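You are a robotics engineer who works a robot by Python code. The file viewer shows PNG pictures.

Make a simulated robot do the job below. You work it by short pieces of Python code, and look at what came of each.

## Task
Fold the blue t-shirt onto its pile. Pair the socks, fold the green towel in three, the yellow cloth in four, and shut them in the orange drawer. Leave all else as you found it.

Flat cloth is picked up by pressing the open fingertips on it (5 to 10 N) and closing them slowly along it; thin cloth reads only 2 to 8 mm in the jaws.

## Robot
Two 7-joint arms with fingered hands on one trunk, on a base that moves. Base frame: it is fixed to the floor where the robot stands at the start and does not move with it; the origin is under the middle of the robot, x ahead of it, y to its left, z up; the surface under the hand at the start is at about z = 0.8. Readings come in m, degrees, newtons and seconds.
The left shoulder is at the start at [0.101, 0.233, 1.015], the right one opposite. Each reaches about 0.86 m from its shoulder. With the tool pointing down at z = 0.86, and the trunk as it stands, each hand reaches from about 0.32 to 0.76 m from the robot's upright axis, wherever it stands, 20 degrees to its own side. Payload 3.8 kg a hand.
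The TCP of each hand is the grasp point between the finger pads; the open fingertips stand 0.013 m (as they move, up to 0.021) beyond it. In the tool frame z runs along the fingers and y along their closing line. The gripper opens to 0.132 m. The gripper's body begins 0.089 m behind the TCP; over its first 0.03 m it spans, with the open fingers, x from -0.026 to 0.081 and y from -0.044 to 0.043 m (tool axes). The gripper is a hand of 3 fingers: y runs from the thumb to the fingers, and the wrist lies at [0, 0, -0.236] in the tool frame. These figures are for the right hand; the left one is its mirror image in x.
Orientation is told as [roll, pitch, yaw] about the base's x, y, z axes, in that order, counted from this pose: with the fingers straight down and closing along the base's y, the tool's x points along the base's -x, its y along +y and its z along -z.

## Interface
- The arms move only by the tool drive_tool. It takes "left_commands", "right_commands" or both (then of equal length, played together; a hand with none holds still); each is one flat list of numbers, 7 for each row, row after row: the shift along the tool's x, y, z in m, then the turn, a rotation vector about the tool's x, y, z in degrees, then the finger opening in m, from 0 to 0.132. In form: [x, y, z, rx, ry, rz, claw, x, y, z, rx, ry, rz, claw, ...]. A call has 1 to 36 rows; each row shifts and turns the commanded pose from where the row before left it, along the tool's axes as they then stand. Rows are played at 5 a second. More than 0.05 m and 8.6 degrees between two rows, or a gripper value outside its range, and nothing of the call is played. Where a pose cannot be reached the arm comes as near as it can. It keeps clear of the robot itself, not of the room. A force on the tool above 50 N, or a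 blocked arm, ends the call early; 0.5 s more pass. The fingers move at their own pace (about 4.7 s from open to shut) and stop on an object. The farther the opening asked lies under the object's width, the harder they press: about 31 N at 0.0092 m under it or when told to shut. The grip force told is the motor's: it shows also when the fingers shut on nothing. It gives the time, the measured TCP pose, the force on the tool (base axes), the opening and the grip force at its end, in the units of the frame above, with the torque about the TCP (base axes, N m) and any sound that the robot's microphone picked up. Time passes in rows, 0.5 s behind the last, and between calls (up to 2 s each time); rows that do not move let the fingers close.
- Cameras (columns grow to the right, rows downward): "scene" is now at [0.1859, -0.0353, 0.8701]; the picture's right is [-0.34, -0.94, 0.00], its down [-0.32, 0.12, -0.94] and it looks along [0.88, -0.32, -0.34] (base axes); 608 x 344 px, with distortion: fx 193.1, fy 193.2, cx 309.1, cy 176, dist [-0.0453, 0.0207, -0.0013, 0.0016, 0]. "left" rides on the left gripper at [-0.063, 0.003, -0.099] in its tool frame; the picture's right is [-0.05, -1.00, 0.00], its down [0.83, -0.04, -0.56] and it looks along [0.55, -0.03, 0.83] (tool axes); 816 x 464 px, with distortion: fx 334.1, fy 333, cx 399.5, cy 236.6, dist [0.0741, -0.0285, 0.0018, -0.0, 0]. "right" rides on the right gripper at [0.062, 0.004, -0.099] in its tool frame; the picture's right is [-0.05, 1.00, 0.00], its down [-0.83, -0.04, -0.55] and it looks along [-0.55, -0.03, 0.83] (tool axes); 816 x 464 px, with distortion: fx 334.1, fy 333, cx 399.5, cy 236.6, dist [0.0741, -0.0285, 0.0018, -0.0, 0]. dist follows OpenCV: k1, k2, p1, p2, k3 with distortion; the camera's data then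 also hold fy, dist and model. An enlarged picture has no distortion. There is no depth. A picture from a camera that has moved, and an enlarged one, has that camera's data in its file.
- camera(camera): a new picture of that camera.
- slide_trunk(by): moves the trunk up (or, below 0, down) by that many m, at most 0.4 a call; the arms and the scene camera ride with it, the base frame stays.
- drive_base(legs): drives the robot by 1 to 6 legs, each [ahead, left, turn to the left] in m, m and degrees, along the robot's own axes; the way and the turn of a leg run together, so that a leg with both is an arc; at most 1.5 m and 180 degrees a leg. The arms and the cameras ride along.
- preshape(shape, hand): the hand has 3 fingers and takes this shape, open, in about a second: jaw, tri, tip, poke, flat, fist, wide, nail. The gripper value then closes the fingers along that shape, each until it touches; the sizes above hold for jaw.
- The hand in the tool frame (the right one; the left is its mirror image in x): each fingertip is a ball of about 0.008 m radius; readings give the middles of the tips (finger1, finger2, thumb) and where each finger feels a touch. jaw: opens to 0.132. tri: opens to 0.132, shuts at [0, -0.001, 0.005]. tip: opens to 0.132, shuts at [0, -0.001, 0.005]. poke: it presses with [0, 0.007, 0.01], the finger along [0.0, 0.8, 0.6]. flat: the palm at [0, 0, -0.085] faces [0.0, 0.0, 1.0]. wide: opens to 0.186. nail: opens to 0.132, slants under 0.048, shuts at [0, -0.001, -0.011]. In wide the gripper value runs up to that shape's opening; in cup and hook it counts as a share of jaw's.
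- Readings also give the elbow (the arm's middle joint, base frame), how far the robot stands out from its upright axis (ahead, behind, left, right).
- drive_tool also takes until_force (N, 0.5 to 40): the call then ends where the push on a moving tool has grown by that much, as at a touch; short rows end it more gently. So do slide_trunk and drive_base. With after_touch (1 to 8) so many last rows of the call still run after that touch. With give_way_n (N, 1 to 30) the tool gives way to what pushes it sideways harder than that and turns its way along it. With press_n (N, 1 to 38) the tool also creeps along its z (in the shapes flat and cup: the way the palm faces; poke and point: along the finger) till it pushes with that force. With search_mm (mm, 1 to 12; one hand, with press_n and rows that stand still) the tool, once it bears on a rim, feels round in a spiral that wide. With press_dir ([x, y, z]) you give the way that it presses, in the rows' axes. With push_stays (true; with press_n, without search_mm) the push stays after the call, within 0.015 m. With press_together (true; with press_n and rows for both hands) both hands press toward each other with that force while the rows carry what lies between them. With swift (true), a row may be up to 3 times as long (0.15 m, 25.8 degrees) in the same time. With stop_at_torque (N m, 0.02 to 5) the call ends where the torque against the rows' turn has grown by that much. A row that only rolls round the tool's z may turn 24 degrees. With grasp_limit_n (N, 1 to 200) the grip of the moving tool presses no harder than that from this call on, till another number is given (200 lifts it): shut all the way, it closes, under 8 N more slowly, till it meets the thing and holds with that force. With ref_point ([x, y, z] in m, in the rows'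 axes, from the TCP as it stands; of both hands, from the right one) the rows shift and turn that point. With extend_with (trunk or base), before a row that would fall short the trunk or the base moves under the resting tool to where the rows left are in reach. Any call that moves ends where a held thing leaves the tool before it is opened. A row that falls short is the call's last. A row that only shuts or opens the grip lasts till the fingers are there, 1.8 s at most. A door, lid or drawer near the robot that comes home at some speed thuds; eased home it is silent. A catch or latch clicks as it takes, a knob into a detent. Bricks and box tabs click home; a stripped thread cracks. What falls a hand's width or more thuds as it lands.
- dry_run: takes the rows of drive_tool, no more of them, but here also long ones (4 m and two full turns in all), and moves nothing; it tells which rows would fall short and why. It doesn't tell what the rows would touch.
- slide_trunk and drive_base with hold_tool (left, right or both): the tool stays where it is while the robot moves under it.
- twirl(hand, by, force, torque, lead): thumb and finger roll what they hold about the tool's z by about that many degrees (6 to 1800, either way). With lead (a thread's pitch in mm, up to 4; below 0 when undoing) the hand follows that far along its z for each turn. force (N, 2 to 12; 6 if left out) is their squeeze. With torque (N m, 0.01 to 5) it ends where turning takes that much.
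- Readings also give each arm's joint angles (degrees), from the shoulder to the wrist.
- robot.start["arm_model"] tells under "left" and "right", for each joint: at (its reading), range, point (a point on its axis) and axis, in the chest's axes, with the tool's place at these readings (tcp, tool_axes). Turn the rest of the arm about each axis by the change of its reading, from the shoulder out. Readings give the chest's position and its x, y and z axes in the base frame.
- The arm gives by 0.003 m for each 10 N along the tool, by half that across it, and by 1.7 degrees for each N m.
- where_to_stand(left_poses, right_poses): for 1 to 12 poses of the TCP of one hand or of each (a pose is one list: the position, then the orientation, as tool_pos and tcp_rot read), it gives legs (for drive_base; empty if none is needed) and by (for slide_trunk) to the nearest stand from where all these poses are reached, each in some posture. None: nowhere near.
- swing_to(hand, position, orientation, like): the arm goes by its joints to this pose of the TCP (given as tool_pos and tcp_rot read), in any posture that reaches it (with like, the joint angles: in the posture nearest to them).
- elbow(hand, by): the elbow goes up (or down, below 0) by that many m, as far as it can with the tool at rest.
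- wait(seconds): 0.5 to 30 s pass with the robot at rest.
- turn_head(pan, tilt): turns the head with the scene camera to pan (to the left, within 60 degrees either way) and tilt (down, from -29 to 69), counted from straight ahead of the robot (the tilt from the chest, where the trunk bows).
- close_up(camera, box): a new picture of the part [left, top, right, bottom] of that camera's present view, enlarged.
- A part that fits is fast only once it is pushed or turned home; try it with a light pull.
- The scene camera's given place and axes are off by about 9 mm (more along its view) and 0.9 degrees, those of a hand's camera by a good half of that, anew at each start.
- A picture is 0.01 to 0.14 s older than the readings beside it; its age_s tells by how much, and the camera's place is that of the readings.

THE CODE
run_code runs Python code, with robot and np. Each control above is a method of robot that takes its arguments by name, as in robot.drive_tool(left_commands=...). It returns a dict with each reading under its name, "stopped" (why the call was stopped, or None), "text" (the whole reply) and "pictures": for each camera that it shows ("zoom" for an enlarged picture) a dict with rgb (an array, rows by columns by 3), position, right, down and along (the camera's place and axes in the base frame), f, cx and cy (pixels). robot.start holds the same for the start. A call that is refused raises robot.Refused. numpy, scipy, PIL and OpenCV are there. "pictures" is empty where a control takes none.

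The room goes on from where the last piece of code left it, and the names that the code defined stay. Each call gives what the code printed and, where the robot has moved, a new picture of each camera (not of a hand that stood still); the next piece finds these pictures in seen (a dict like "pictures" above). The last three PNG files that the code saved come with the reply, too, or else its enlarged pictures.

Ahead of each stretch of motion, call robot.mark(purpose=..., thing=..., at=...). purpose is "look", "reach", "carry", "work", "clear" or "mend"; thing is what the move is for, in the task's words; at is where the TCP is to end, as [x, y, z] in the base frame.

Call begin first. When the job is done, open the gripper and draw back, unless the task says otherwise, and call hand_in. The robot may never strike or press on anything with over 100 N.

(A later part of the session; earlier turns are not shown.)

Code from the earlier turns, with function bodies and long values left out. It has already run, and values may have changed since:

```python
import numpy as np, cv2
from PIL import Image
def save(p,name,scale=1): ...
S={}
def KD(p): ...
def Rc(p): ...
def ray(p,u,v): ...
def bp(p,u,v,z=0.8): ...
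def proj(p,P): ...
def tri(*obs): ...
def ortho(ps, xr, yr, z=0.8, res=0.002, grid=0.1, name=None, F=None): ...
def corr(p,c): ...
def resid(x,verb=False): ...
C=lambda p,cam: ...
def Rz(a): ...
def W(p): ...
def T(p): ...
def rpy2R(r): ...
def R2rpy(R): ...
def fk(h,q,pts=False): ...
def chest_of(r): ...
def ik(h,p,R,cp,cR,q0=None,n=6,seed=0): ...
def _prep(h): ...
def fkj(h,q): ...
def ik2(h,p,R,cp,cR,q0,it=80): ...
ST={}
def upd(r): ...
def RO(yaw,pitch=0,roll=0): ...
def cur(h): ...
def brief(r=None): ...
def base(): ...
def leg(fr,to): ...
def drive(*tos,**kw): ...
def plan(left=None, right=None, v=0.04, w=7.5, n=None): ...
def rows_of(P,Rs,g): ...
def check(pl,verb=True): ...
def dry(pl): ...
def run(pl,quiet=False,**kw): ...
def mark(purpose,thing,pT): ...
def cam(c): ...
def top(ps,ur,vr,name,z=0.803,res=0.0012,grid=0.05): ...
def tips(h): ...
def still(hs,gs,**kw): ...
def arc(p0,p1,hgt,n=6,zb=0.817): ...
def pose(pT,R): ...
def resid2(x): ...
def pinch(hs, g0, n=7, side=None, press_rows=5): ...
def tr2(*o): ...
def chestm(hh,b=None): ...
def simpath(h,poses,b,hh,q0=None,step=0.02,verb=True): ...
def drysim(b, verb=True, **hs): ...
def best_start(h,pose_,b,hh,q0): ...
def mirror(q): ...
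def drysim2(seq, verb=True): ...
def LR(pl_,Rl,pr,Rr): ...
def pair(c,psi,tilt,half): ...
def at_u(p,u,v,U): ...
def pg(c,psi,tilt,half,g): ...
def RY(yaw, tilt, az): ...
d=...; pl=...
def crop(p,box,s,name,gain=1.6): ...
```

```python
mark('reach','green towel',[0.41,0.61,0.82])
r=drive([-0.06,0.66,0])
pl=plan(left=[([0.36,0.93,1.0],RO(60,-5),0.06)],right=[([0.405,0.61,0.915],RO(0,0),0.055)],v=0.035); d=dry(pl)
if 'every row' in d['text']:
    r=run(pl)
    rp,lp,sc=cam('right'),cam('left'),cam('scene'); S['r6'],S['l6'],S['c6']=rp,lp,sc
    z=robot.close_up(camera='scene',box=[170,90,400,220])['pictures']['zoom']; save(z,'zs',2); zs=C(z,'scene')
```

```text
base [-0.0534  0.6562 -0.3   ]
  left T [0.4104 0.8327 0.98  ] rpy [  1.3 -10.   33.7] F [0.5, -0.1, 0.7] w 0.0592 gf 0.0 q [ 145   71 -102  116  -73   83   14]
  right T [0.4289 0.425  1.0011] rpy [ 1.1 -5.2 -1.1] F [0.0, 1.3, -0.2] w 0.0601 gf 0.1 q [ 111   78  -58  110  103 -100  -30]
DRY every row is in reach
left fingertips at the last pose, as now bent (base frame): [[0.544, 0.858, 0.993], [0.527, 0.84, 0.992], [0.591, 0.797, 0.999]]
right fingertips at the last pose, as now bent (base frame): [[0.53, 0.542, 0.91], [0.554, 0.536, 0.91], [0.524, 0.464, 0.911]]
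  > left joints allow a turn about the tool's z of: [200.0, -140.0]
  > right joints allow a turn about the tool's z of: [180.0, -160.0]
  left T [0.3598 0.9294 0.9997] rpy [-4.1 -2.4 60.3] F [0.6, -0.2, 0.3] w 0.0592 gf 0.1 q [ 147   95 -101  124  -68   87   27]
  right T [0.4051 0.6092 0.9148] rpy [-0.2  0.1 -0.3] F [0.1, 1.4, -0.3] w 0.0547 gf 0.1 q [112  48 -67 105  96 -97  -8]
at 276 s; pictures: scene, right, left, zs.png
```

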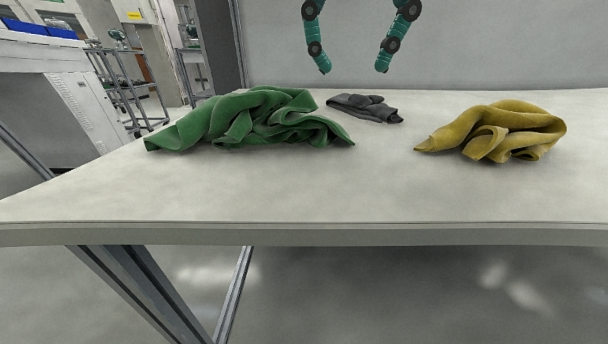

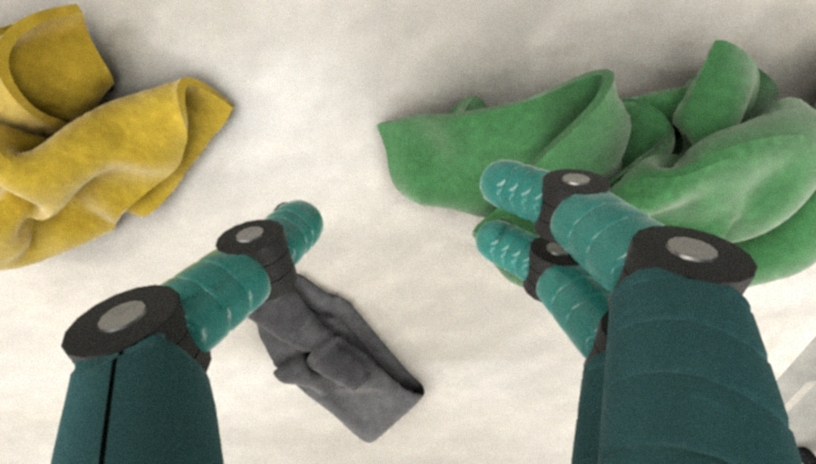

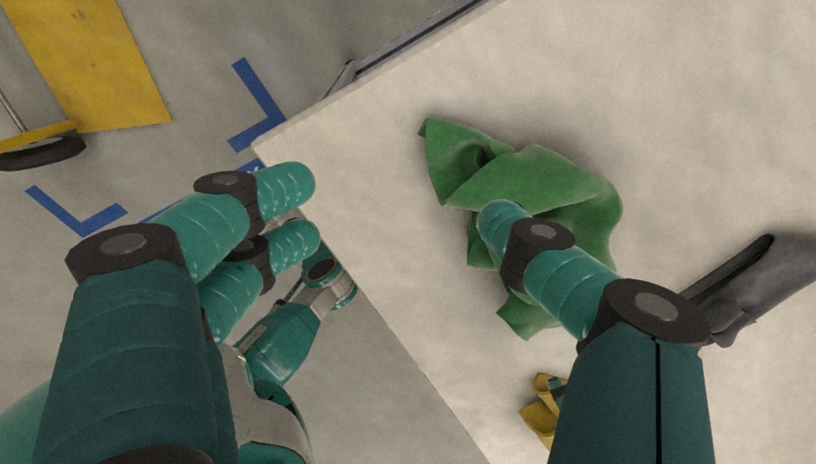

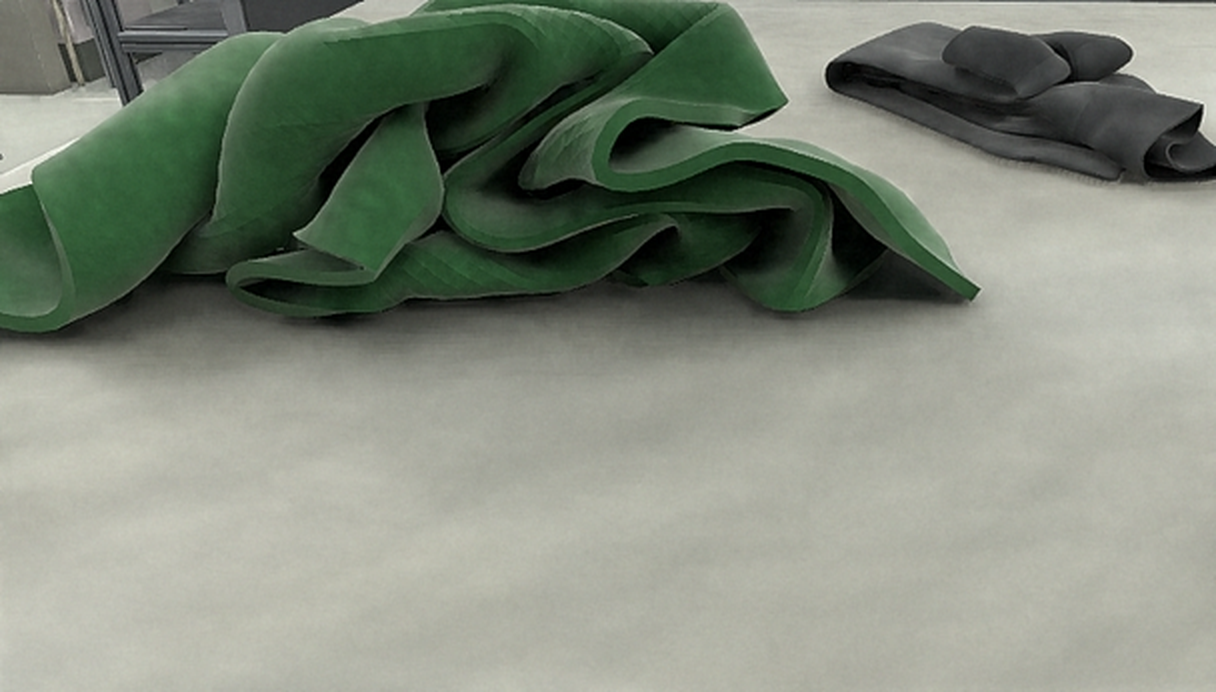

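```python
z=robot.close_up(camera='right',box=[360,20,816,300])['pictures']['zoom']; zr=C(z,'right'); crop(z,(0,0,z['rgb'].shape[1],z['rgb'].shape[0]),1.5,'a',1.1)
z=robot.close_up(camera='left',box=[380,100,680,350])['pictures']['zoom']; zl=C(z,'left'); crop(z,(0,0,z['rgb'].shape[1],z['rgb'].shape[0]),1.5,'b',1.5)
z=robot.close_up(camera='scene',box=[130,75,370,165])['pictures']['zoom']; zs=C(z,'scene'); crop(z,(0,0,z['rgb'].shape[1],z['rgb'].shape[0]),2.2,'c',1.6)
print('C1',tr2((rp,378,124),(sc,354.5,145),(lp,497,313)))
print('U',tr2((rp,607,72),(sc,283,121)))
```

```text
C1 (array([0.39 , 0.603, 0.795]), array([0.014, 0.015, 0.027]))
U (array([0.371, 0.698, 0.85 ]), array([0.001, 0.001]))
at 276 s; pictures: a.png, b.png, c.png
```

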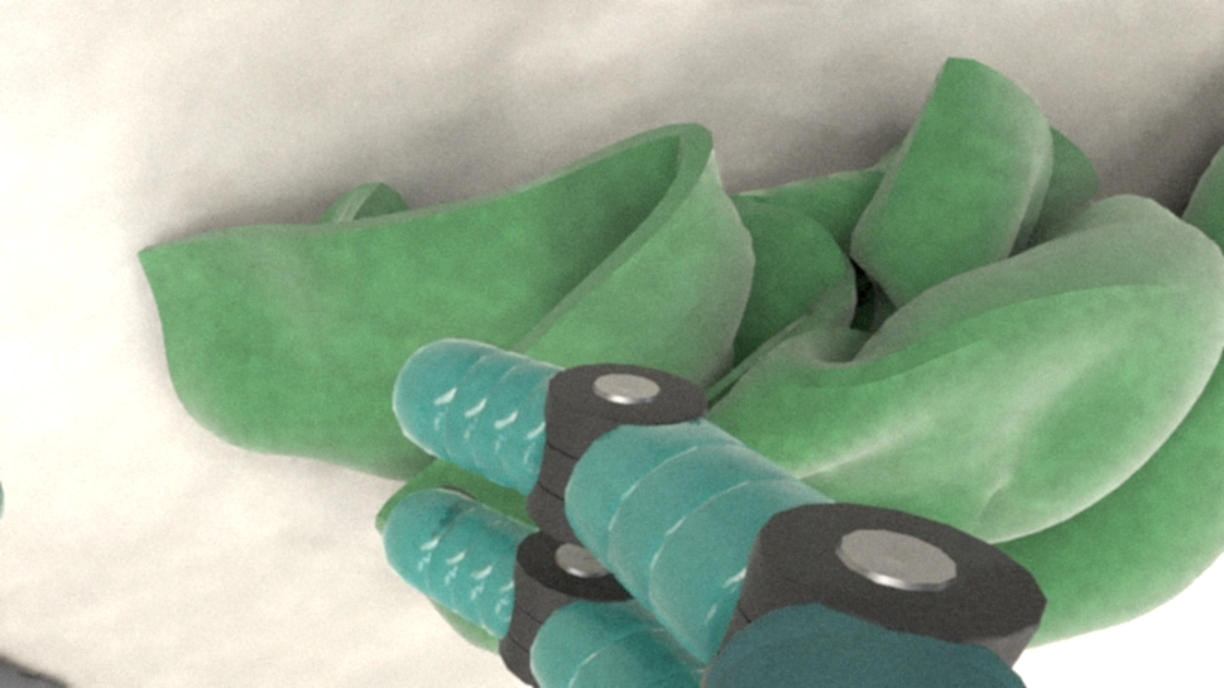

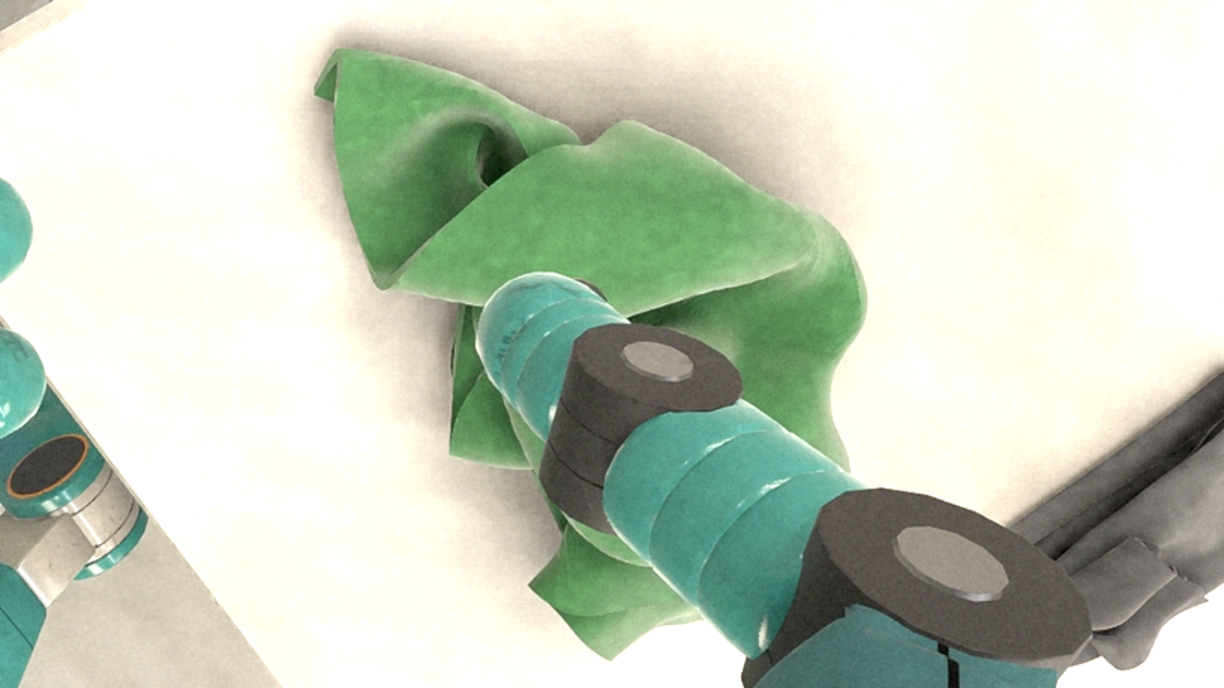

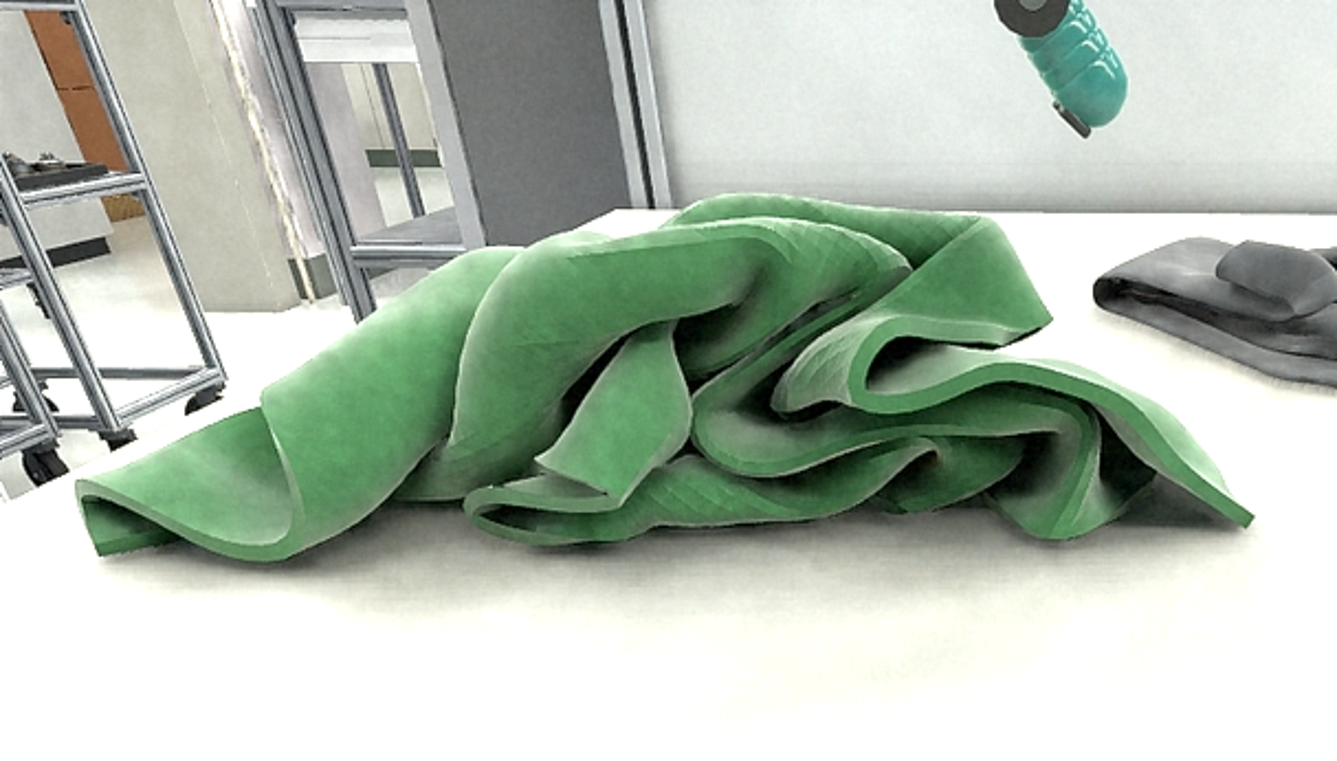

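```python
A=lambda u,v:(zr,u/1.5,v/1.5); B=lambda u,v:(zl,u/1.5,v/1.5); Cc=lambda u,v:(zs,u/2.2,v/2.2)
print('C1',tr2(A(140,252),Cc(1253,518),B(611,660)))
print('lobe under',tr2(A(378,185),Cc(1050,538)))
print('edge1 crest',tr2(A(420,212),Cc(1030,365)))
print('C3 tip',tr2(B(316,95),Cc(100,555)))
print('C3 crest',tr2(B(338,50),Cc(78,482)))
print('low U',tr2(B(385,288),Cc(265,400)))
print('tongue',tr2(A(950,60),Cc(620,507),B(450,455)))
top([lp],(0.28,0.6),(0.55,0.98),'tl',z=0.825,res=0.0005,grid=0.025)
top([rp],(0.28,0.6),(0.45,0.88),'tr',z=0.82,res=0.0005,grid=0.025)
```

```text
C1 (array([0.395, 0.595, 0.812]), array([0.002, 0.003, 0.003]))
lobe under (array([0.386, 0.652, 0.807]), array([0., 0.]))
edge1 crest (array([0.382, 0.655, 0.852]), array([0.003, 0.003]))
C3 tip (array([0.381, 0.897, 0.803]), array([0.001, 0.001]))
C3 crest (array([0.395, 0.908, 0.817]), array([0.002, 0.002]))
low U (array([0.377, 0.841, 0.843]), array([0.003, 0.003]))
tongue (array([0.368, 0.756, 0.824]), array([0.002, 0.002, 0.002]))
at 276 s; pictures: tl.png, tr.png
```

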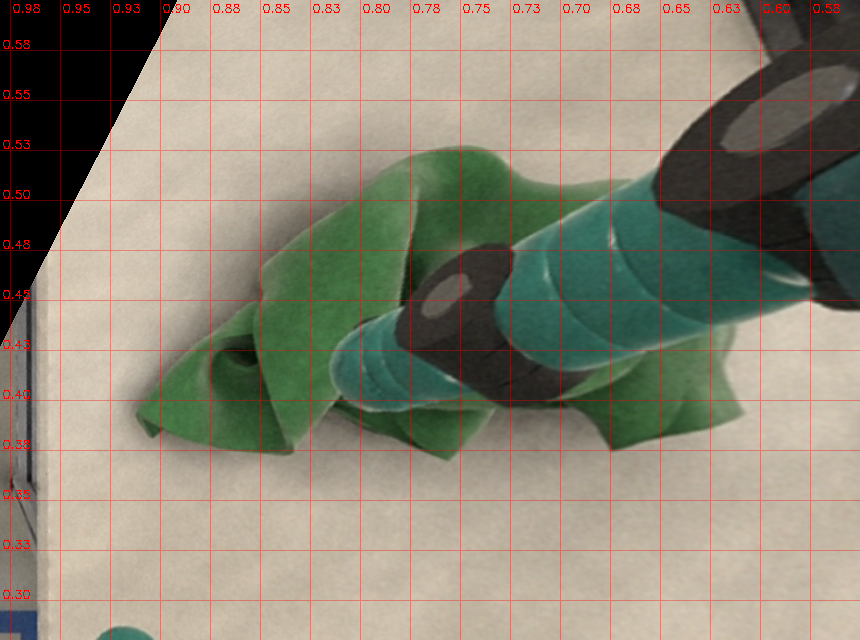

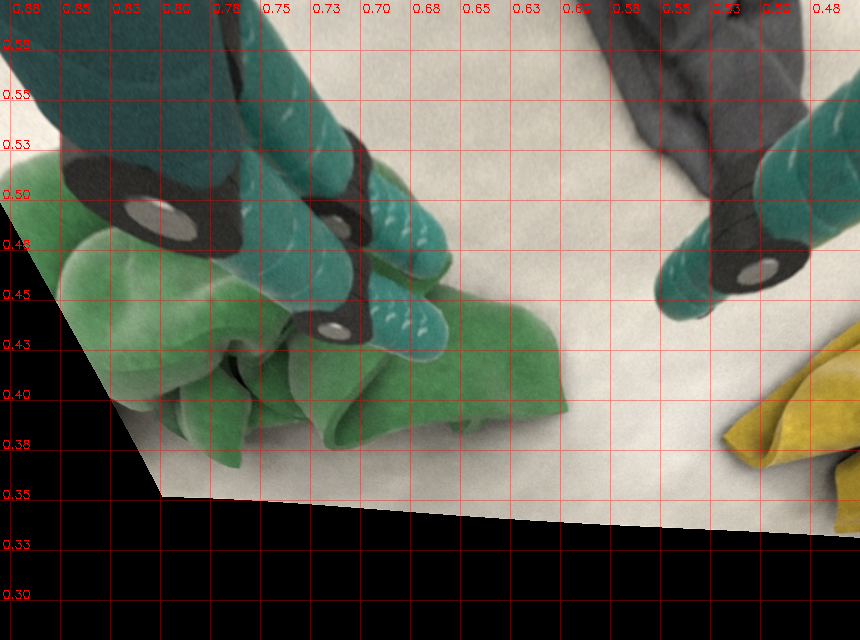

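```python
pl=plan(left=[([0.405,0.892,0.89],RO(128),0.042),([0.410,0.888,0.838],RO(134),0.042)],right=[([0.424,0.605,0.89],RO(85),0.044),([0.426,0.612,0.838],RO(90),0.044)],v=[0.035,0.018],w=8.4); d=dry(pl)
if 'every row' in d['text']:
    r=run(pl,quiet=True)
    r=still(['left','right'],[0.043]*8,press_n=6); brief(r)
```

```text
DRY every row is in reach
left fingertips at the last pose, as now bent (base frame): [[0.564, 0.763, 0.833], [0.576, 0.743, 0.833], [0.635, 0.792, 0.834]]
right fingertips at the last pose, as now bent (base frame): [[0.518, 0.497, 0.833], [0.523, 0.52, 0.833], [0.59, 0.492, 0.834]]
  > left joints allow a turn about the tool's z of: [270.0, -70.0]
  > right joints allow a turn about the tool's z of: [280.0, -70.0]
  left T [0.4103 0.8881 0.8212] rpy [ -0.3   0.2 133.7] F [0.4, 0.4, 3.7] w 0.0421 gf 0.0 q [ 130   75 -116  116  -80   61  104]
  right T [0.4257 0.6131 0.819 ] rpy [ 0.2 -0.4 90.1] F [-0.7, -1.9, 4.0] w 0.0429 gf 0.0 q [ 103   44  -70  100   85  -90 -102]
at 282 s; pictures: scene, right, left
```

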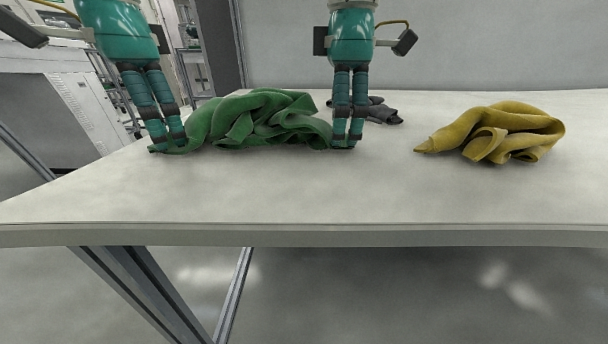

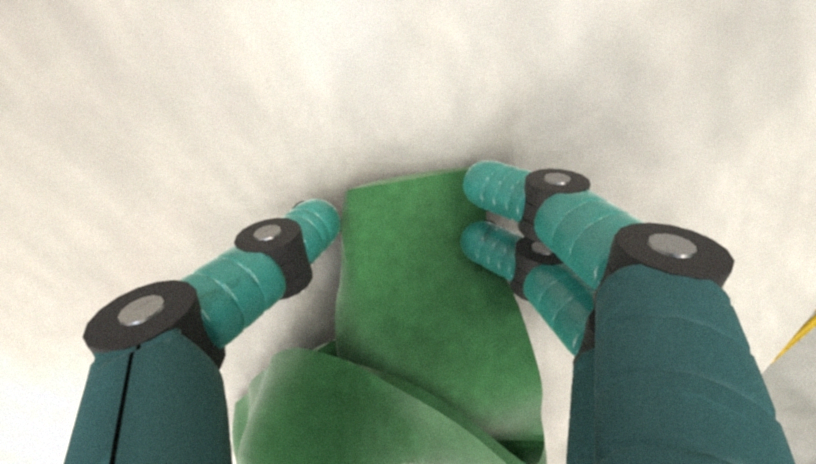

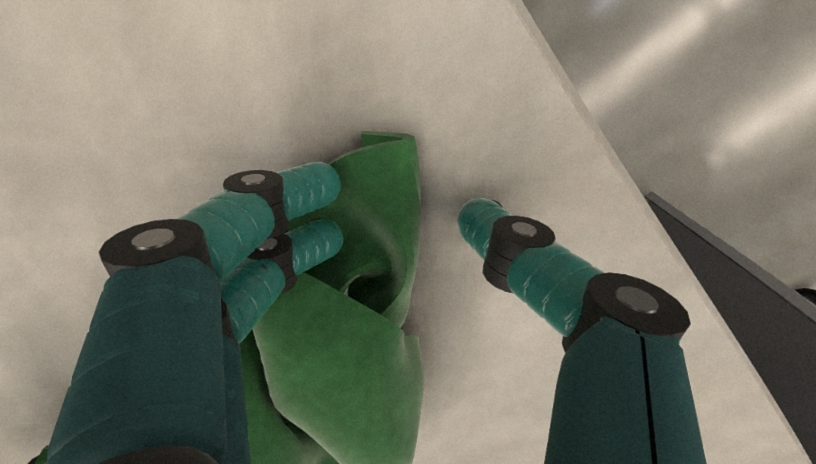

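```python
r=still(['left','right'],list(np.linspace(0.036,0,6))+[0],press_n=6); brief(r); print(ST['left_fingertips'],ST['right_fingertips'])
```

```text
> left joints allow a turn about the tool's z of: [270.0, -70.0]
  > right joints allow a turn about the tool's z of: [280.0, -70.0]
  left T [0.4098 0.888  0.8188] rpy [ -0.3   0.2 133.7] F [-0.8, -0.8, 5.5] w 0.0085 gf 31.1 q [ 130   75 -116  116  -81   61  104]
  right T [0.4259 0.6134 0.8164] rpy [ 0.1 -0.5 90.1] F [-1.2, -1.6, 6.0] w 0.0107 gf 31.1 q [ 102   44  -70  100   85  -90 -102]
[[-0.0122, 0.008, 0.0023], [0.0122, 0.0096, 0.002], [0.0006, -0.0069, 0.0019]] [[0.012, 0.0094, 0.0027], [-0.0116, 0.0098, 0.0033], [-0.0002, -0.0087, 0.0024]]
at 286 s; pictures: scene, right, left
```

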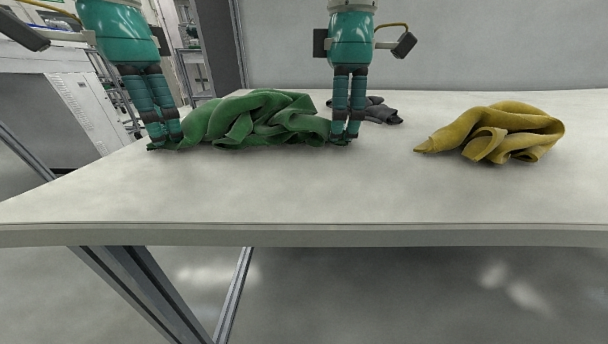

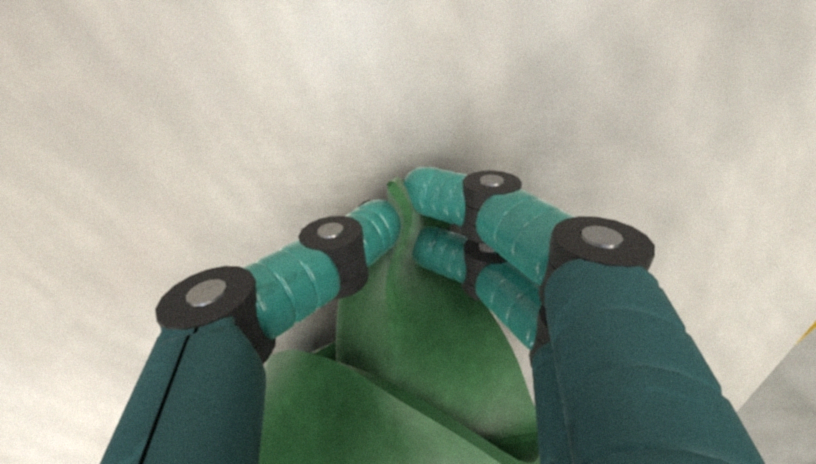

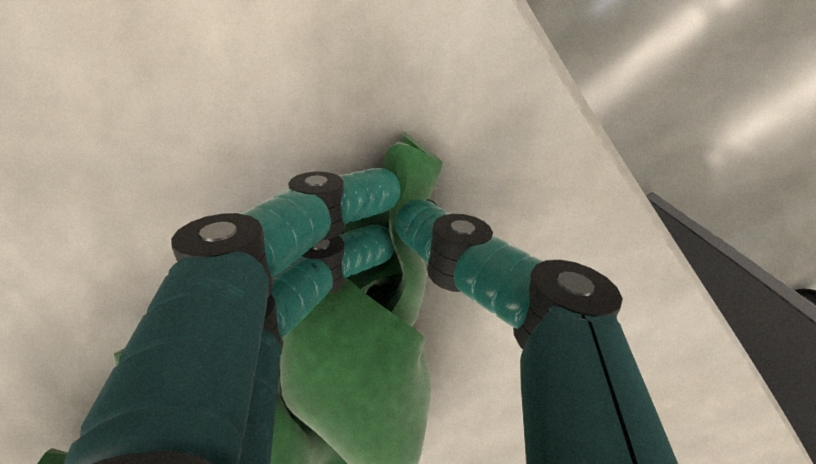

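```python
pl=plan(left=[([0.41,0.885,0.88],RO(130),0),([0.42,0.87,1.05],RO(110,-15),0),([0.43,0.85,1.24],RO(90,-40),0)],
        right=[([0.425,0.61,0.88],RO(90),0),([0.425,0.585,1.05],RO(90,-15),0),([0.43,0.55,1.24],RO(90,-40),0)],v=[0.015,0.025,0.025]); d=dry(pl)
if 'every row' in d['text']:
    mark('work','green towel',[0.43,0.55,1.24])
    r=run(pl)
```

```text
DRY every row is in reach
left fingertips at the last pose, as now bent (base frame): [[0.612, 0.743, 1.23], [0.606, 0.72, 1.229], [0.62, 0.729, 1.24]]
right fingertips at the last pose, as now bent (base frame): [[0.536, 0.429, 1.23], [0.541, 0.452, 1.229], [0.551, 0.438, 1.241]]
  > left joints allow a turn about the tool's z of: [230.0, -110.0]
  > right joints allow a turn about the tool's z of: [280.0, -60.0]
  left T [0.4321 0.8506 1.2367] rpy [-39.6  -0.1  90.1] F [0.9, -0.1, -0.2] w 0.0075 gf 31.3 q [156  80 -77 109 -81  98  64]
  right T [0.43   0.5512 1.2375] rpy [-40.3   0.1  89.9] F [-0.2, 0.0, -0.7] w 0.0091 gf 30.9 q [ 148   63  -63  105   93 -106 -106]
at 291 s; pictures: scene, right, left
```

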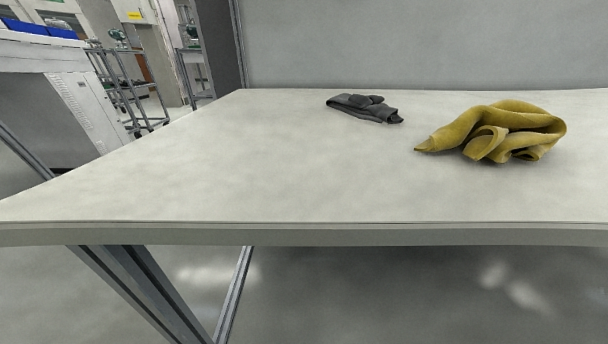

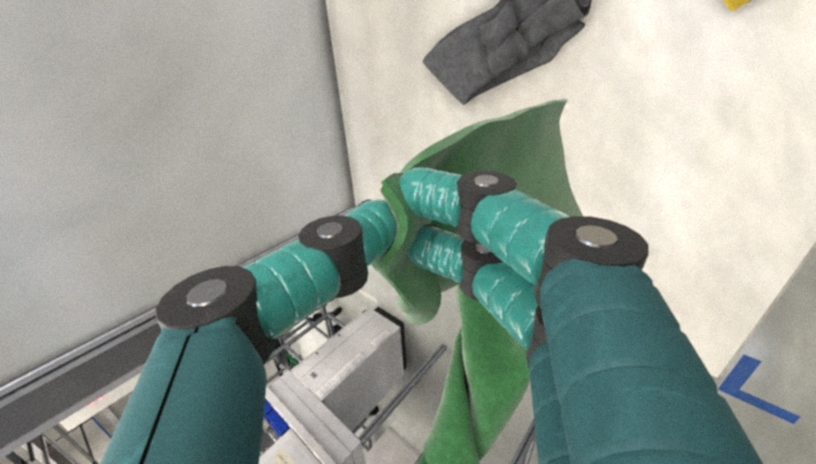

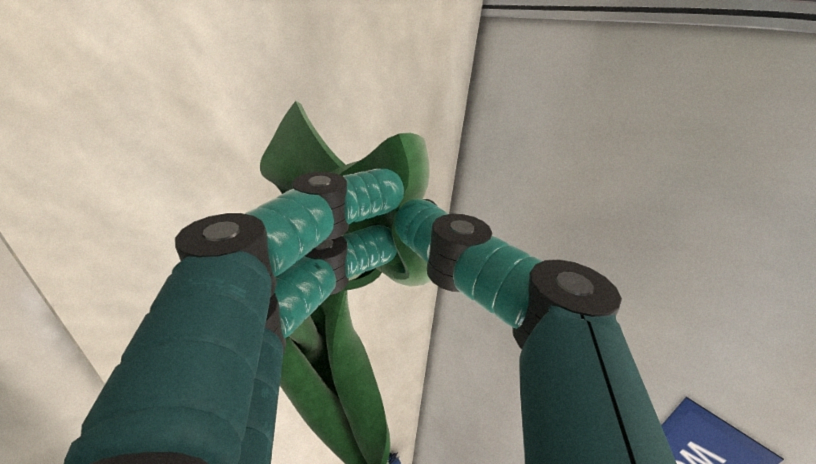

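```python
mark('look','green towel',T(cur('right')[0]))
upd(robot.turn_head(pan=5,tilt=-8)); sc=cam('scene'); save(sc,'s',2)
```

```text
at 293 s; pictures: scene, s.png
```

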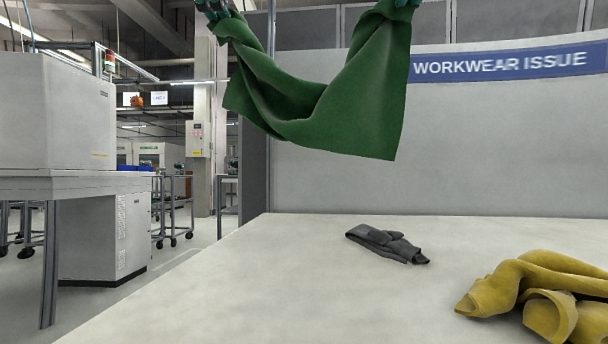

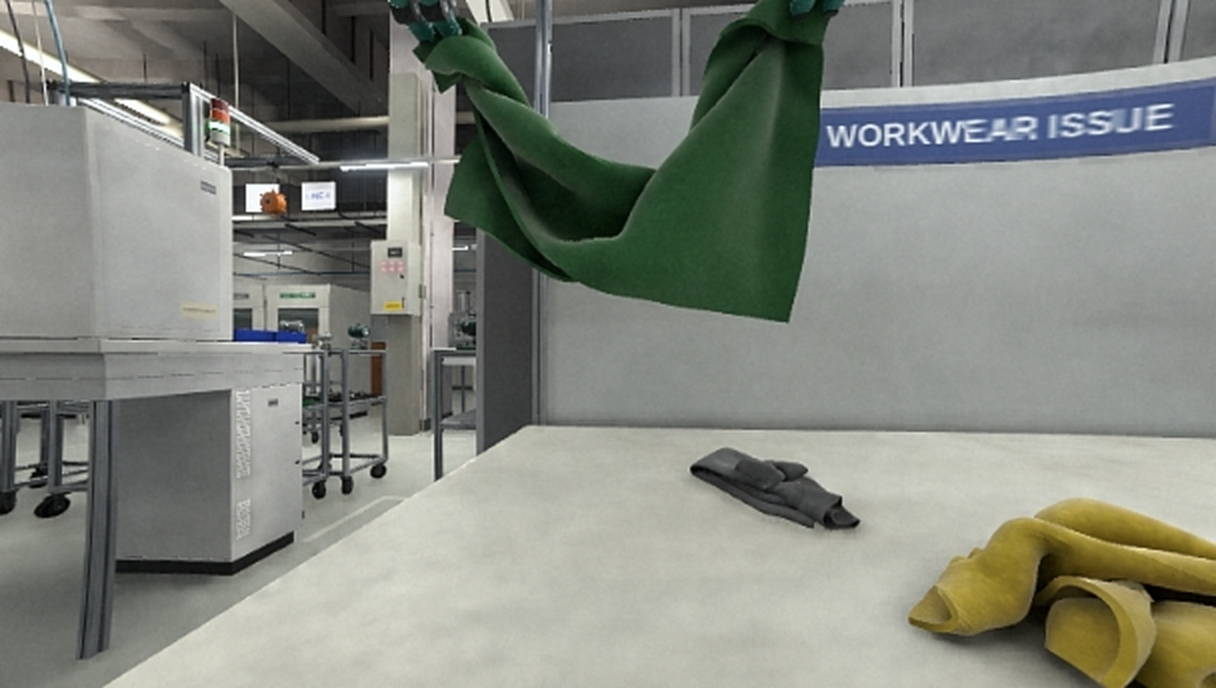

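```python
pl=plan(left=[([0.45,0.88,1.17],RO(90,-40),0)],right=[([0.45,0.47,1.17],RO(90,-40),0)],v=0.015); d=dry(pl)
if 'every row' in d['text']:
    mark('work','green towel',[0.45,0.47,1.17])
    r=run(pl)
    z=robot.close_up(camera='scene',box=[150,20,510,224])['pictures']['zoom']; crop(z,(0,0,z['rgb'].shape[1],z['rgb'].shape[0]),2,'c',1.6)
```

```text
DRY every row is in reach
left fingertips at the last pose, as now bent (base frame): [[0.638, 0.767, 1.163], [0.632, 0.744, 1.163], [0.645, 0.753, 1.173]]
right fingertips at the last pose, as now bent (base frame): [[0.539, 0.345, 1.164], [0.543, 0.368, 1.162], [0.553, 0.354, 1.175]]
  > left joints allow a turn about the tool's z of: [230.0, -100.0]
  > right joints allow a turn about the tool's z of: [280.0, -60.0]
  left T [0.4497 0.8803 1.1692] rpy [-40.1  -0.2  89.7] F [0.4, -0.3, -0.1] w 0.0075 gf 31.0 q [148  88 -78 119 -87  89  64]
  right T [0.4503 0.4698 1.1703] rpy [-39.9   0.3  90.4] F [0.1, -0.1, -0.5] w 0.0091 gf 31.0 q [ 137   79  -63  117   90  -97 -112]
at 295 s; pictures: scene, right, left, c.png
```

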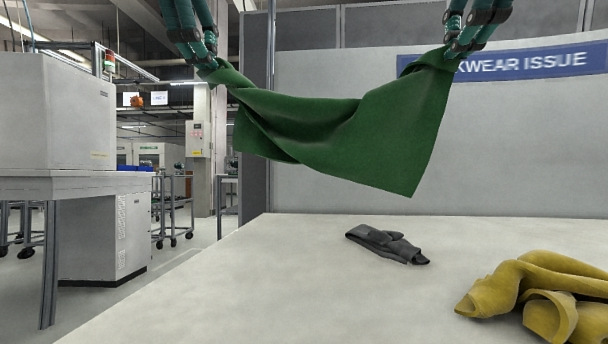

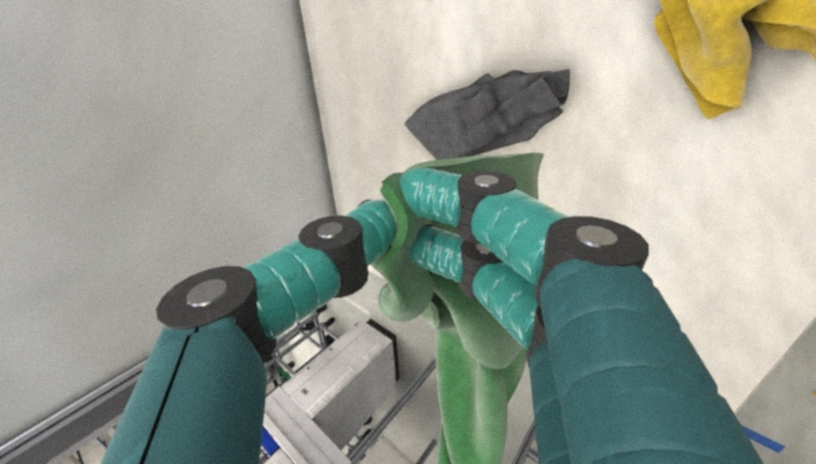

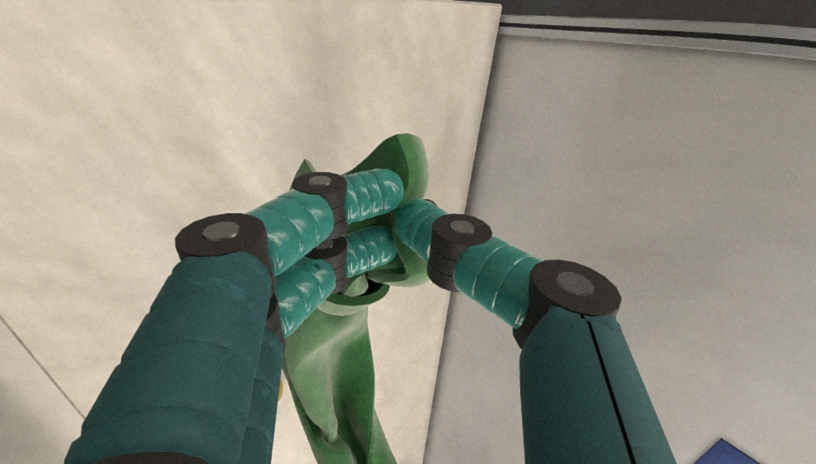

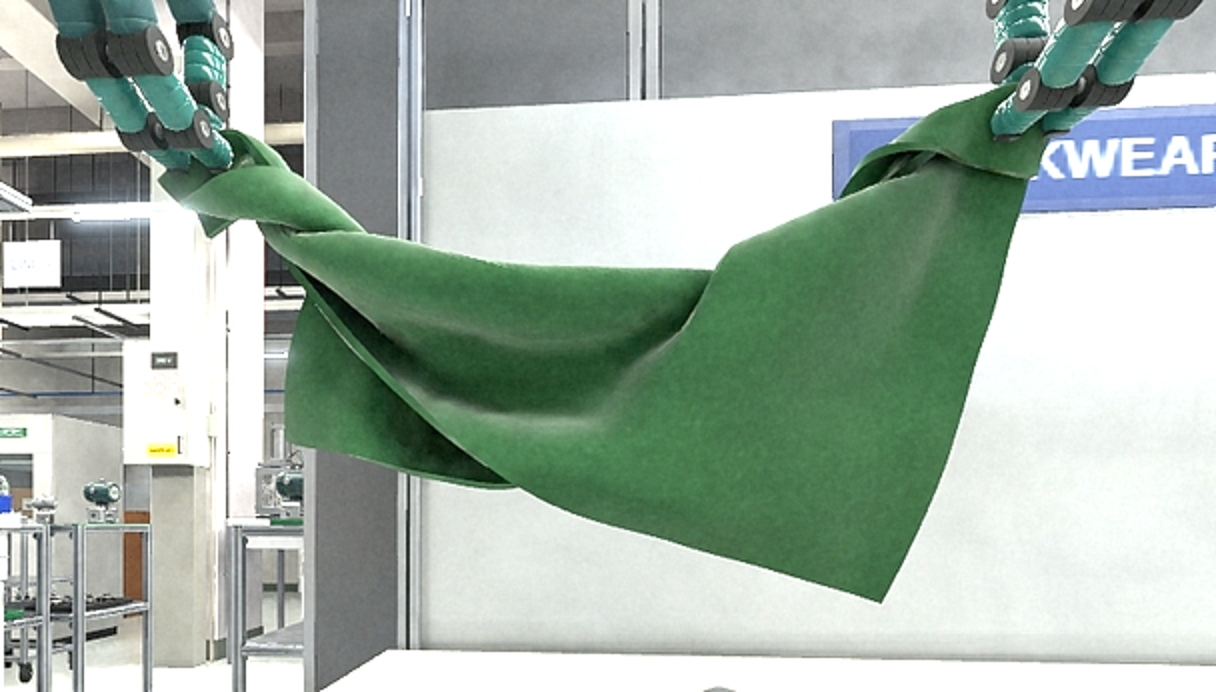

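```python
sc=cam('scene'); rp=cam('right'); print('C2',tr2((sc,411,198),(rp,543,153)))
mark('carry','green towel',[0.62,-0.22,0.85])
r=drive([0.0,-0.03,0])
upd(robot.turn_head(pan=0,tilt=25))
pl0,pr0=T(cur('left')[0]),T(cur('right')[0])
vl,vr=0.215,-0.235
pl=plan(left=[([0.44,vl-0.01,1.09],RO(90,-25),0),([0.47,vl,1.02],RO(90,-15),0),([0.55,vl,0.93],RO(90,-3),0),([0.635,vl,0.85],RO(90,5),0)],
        right=[([0.44,vr+0.01,1.09],RO(90,-25),0),([0.47,vr,1.02],RO(90,-15),0),([0.55,vr,0.93],RO(90,-3),0),([0.635,vr,0.85],RO(90,5),0)],v=0.022); d=dry(pl)
if 'every row' in d['text']:
    r=run(pl)
```

```text
C2 (array([0.482, 0.524, 0.936]), array([0., 0.]))
base [-0.0007 -0.0258  0.7   ]
  left T [0.5039 0.2005 1.1699] rpy [-40.1  -0.1  90.4] F [0.8, -0.7, -0.7] w 0.0075 gf 31.2 q [148  87 -78 119 -87  89  64]
  right T [ 0.508  -0.2094  1.1701] rpy [-39.9   0.3  90.9] F [0.0, -0.4, -0.7] w 0.0091 gf 31.3 q [ 137   79  -63  117   90  -97 -112]
DRY every row is in reach
left fingertips at the last pose, as now bent (base frame): [[0.663, 0.079, 0.847], [0.657, 0.056, 0.847], [0.673, 0.064, 0.847]]
right fingertips at the last pose, as now bent (base frame): [[0.555, -0.383, 0.848], [0.559, -0.359, 0.848], [0.572, -0.374, 0.847]]
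  > left joints allow a turn about the tool's z of: [200.0, -150.0]
  > right joints allow a turn about the tool's z of: [320.0, -20.0]
  left T [0.6344 0.2149 0.8499] rpy [ 5.  -0.1 90.1] F [0.3, -0.6, 0.3] w 0.0072 gf 31.3 q [115  52 -92  58 -73  85  28]
  right T [ 0.6341 -0.2354  0.8499] rpy [ 5.  -0.2 89.9] F [0.0, -1.4, -0.9] w 0.0091 gf 31.0 q [ 109   50  -78   59   97  -91 -147]
at 310 s; pictures: scene, right, left
```

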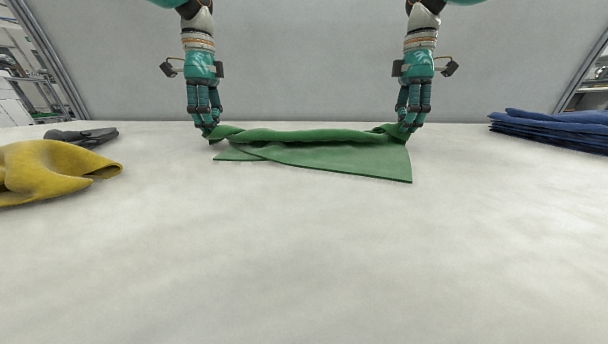

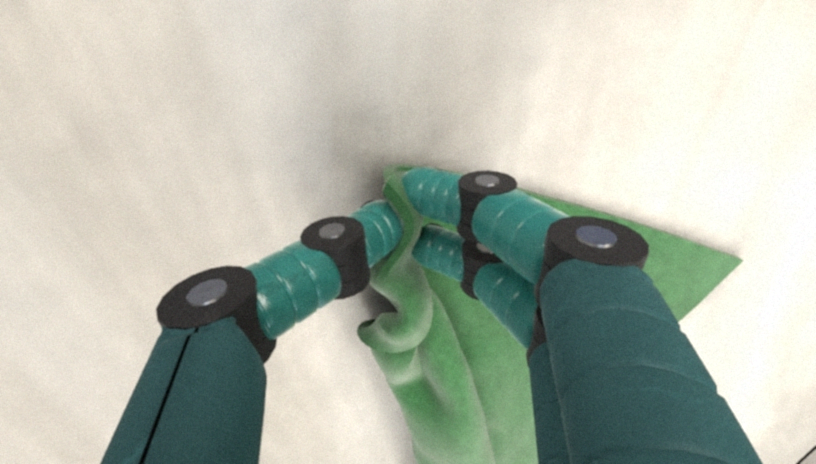

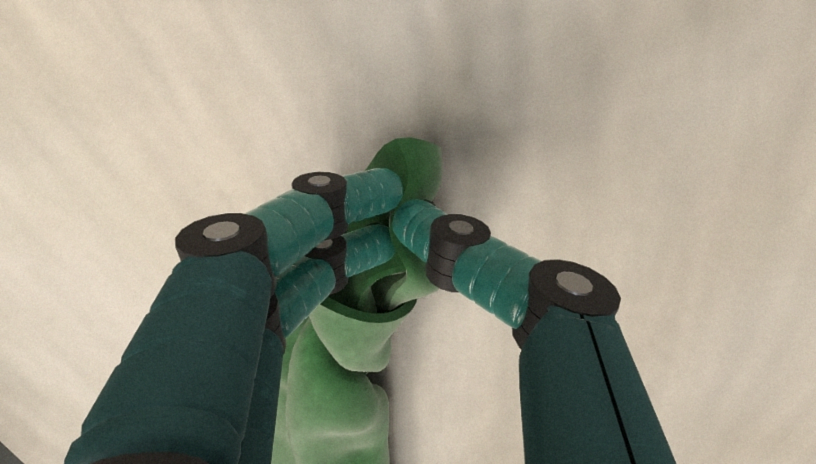

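```python
sc=cam('scene'); rp=cam('right')
print('C2',tr2((sc,412,182),(rp,742,260)),T(bp(sc,412,181.5,0.808)),T(bp(rp,742,260,0.808)))
top([sc],(0.3,0.8),(-0.4,0.4),'t',z=0.808,res=0.0008)
print('edge short',T(bp(rp,530,193,0.809)),'edge long',T(bp(rp,680,318,0.809)),T(bp(sc,300,167,0.808)))
```

```text
C2 (array([ 0.443, -0.167,  0.807]), array([0.001, 0.001])) [ 0.4416 -0.167   0.808 ] [ 0.4452 -0.1667  0.808 ]
edge short [ 0.5705 -0.2208  0.809 ] edge long [ 0.4625 -0.1234  0.809 ] [ 0.493  -0.0001  0.808 ]
at 310 s; pictures: t.png
```

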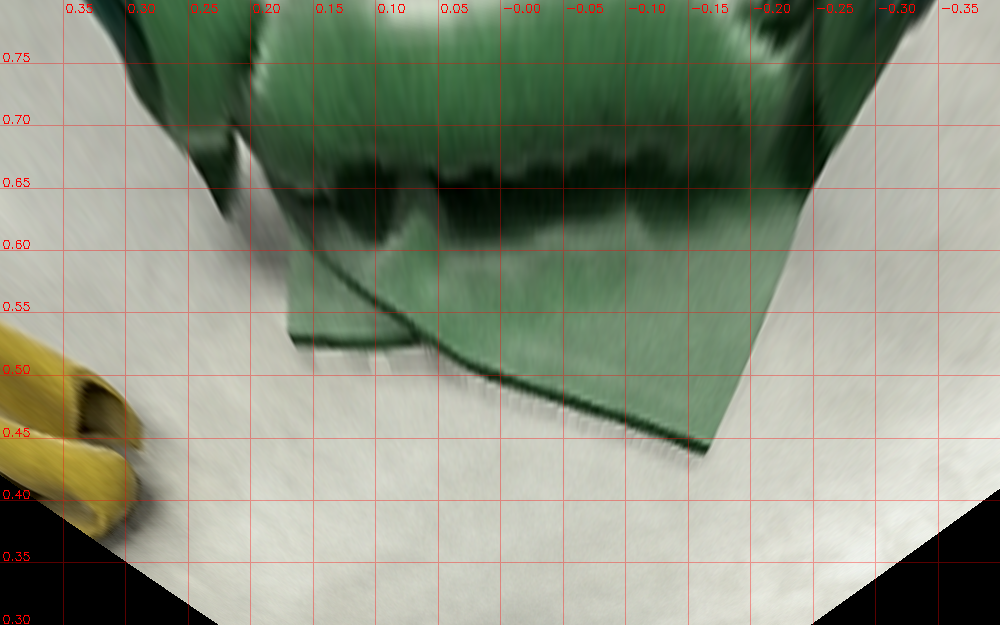

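```python
pl=plan(left=[([0.635,0.225,0.852],RO(90,3),0.045),([0.61,0.22,0.91],RO(75),0.05),([0.52,0.0,0.93],RO(20),0.045),([0.476,-0.138,0.865],RO(-20),0.042),([0.475,-0.144,0.83],RO(-20),0.042)],v=[0.02,0.02,0.04,0.035,0.015],n=[8,2,2,2,2],w=8.4); d=dry(pl)
if 'every row' in d['text']:
    mark('reach','green towel',[0.475,-0.144,0.82])
    r=run(pl)
```

```text
DRY every row is in reach
left fingertips at the last pose, as now bent (base frame): [[0.443, -0.248, 0.827], [0.424, -0.234, 0.827], [0.425, -0.253, 0.829]]
  > left joints allow a turn about the tool's z of: [140.0, -240.0]
  left T [ 0.4745 -0.1435  0.83  ] rpy [  0.3  -0.1 -19.9] F [0.4, 0.1, 0.5] w 0.0424 gf 0.0 q [122  19 -86  76 -83  80 -28]
  right T [ 0.6343 -0.2354  0.8501] rpy [ 4.8 -0.2 89.9] F [-0.4, -1.6, -0.8] w 0.0091 gf 30.8 q [ 109   50  -77   60   97  -91 -146]
at 316 s; pictures: scene, left
```

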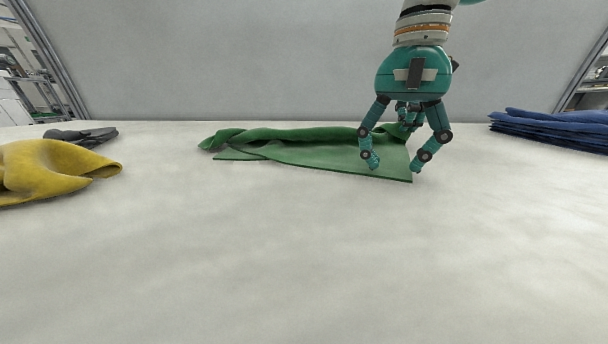

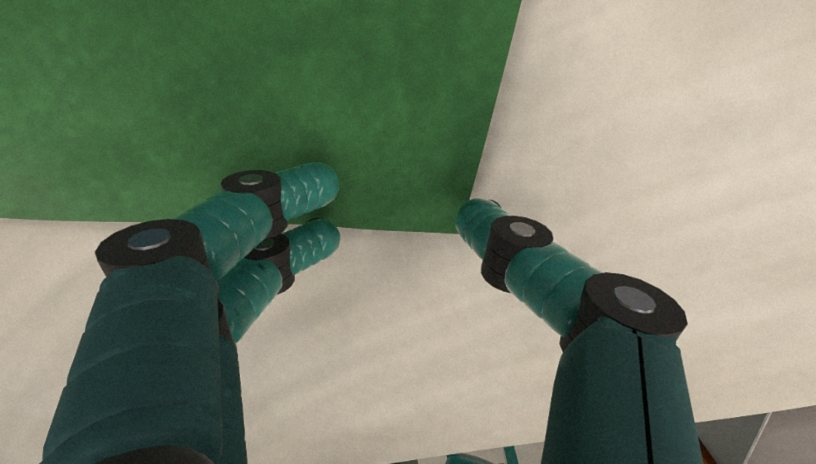

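```python
lp=cam('left'); E=[T(bp(lp,u,v,0.809)) for u,v in [(521,2),(471,200),(456,233),(340,227),(10,218)]]; print(np.round(E,4)); print(tips('left').round(4))
e_s=(E[0]-E[1]); e_s/=np.linalg.norm(e_s); e_l=(E[4]-E[2]); e_l/=np.linalg.norm(e_l)
M=np.stack([e_s[:2],-e_l[:2]],1); t=np.linalg.solve(M,(E[2]-E[1])[:2]); Cn=E[1]+e_s*t[0]; print('corner',Cn,e_s,e_l)
c=Cn+e_s*0.023+e_l*0.036; print(c)
pl=plan(left=[([c[0],c[1],0.827],RO(-20),0.042)],v=0.01); r=run(pl,quiet=True)
r=pinch(['left'],0.042,n=7,press_rows=4); print(ST['left_fingertips'])
```

```text
[[ 0.5256 -0.1984  0.809 ]
 [ 0.4647 -0.1733  0.809 ]
 [ 0.4504 -0.1642  0.809 ]
 [ 0.4681 -0.1166  0.809 ]
 [ 0.5108  0.0086  0.809 ]]
[[ 0.4956 -0.1203  0.8256]
 [ 0.4731 -0.111   0.8257]
 [ 0.4636 -0.1726  0.8263]]
corner [ 0.4495 -0.167   0.809 ] [ 0.9244 -0.3813  0.    ] [0.3298 0.9441 0.    ]
[ 0.4826 -0.1418  0.809 ]
pressed [('left', array([ 0.4827, -0.1413,  0.8211]), [0.4, 1.1, 6.7])] None
  > left joints allow a turn about the tool's z of: [140.0, -240.0]
  left T [ 0.4821 -0.1417  0.8181] rpy [ -0.4   0.1 -20.4] F [0.6, 0.9, 7.3] w 0.0086 gf 31.3 q [120  19 -86  74 -83  79 -31]
  right T [ 0.6339 -0.2352  0.8504] rpy [ 4.8 -0.2 89.9] F [-0.3, -1.5, -0.4] w 0.0091 gf 31.3 q [ 109   50  -77   60   97  -91 -146]
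[[-0.0123, 0.0087, 0.0027], [0.0116, 0.0069, 0.0022], [0.0001, -0.0076, 0.0007]]
at 324 s; pictures: scene, left
```

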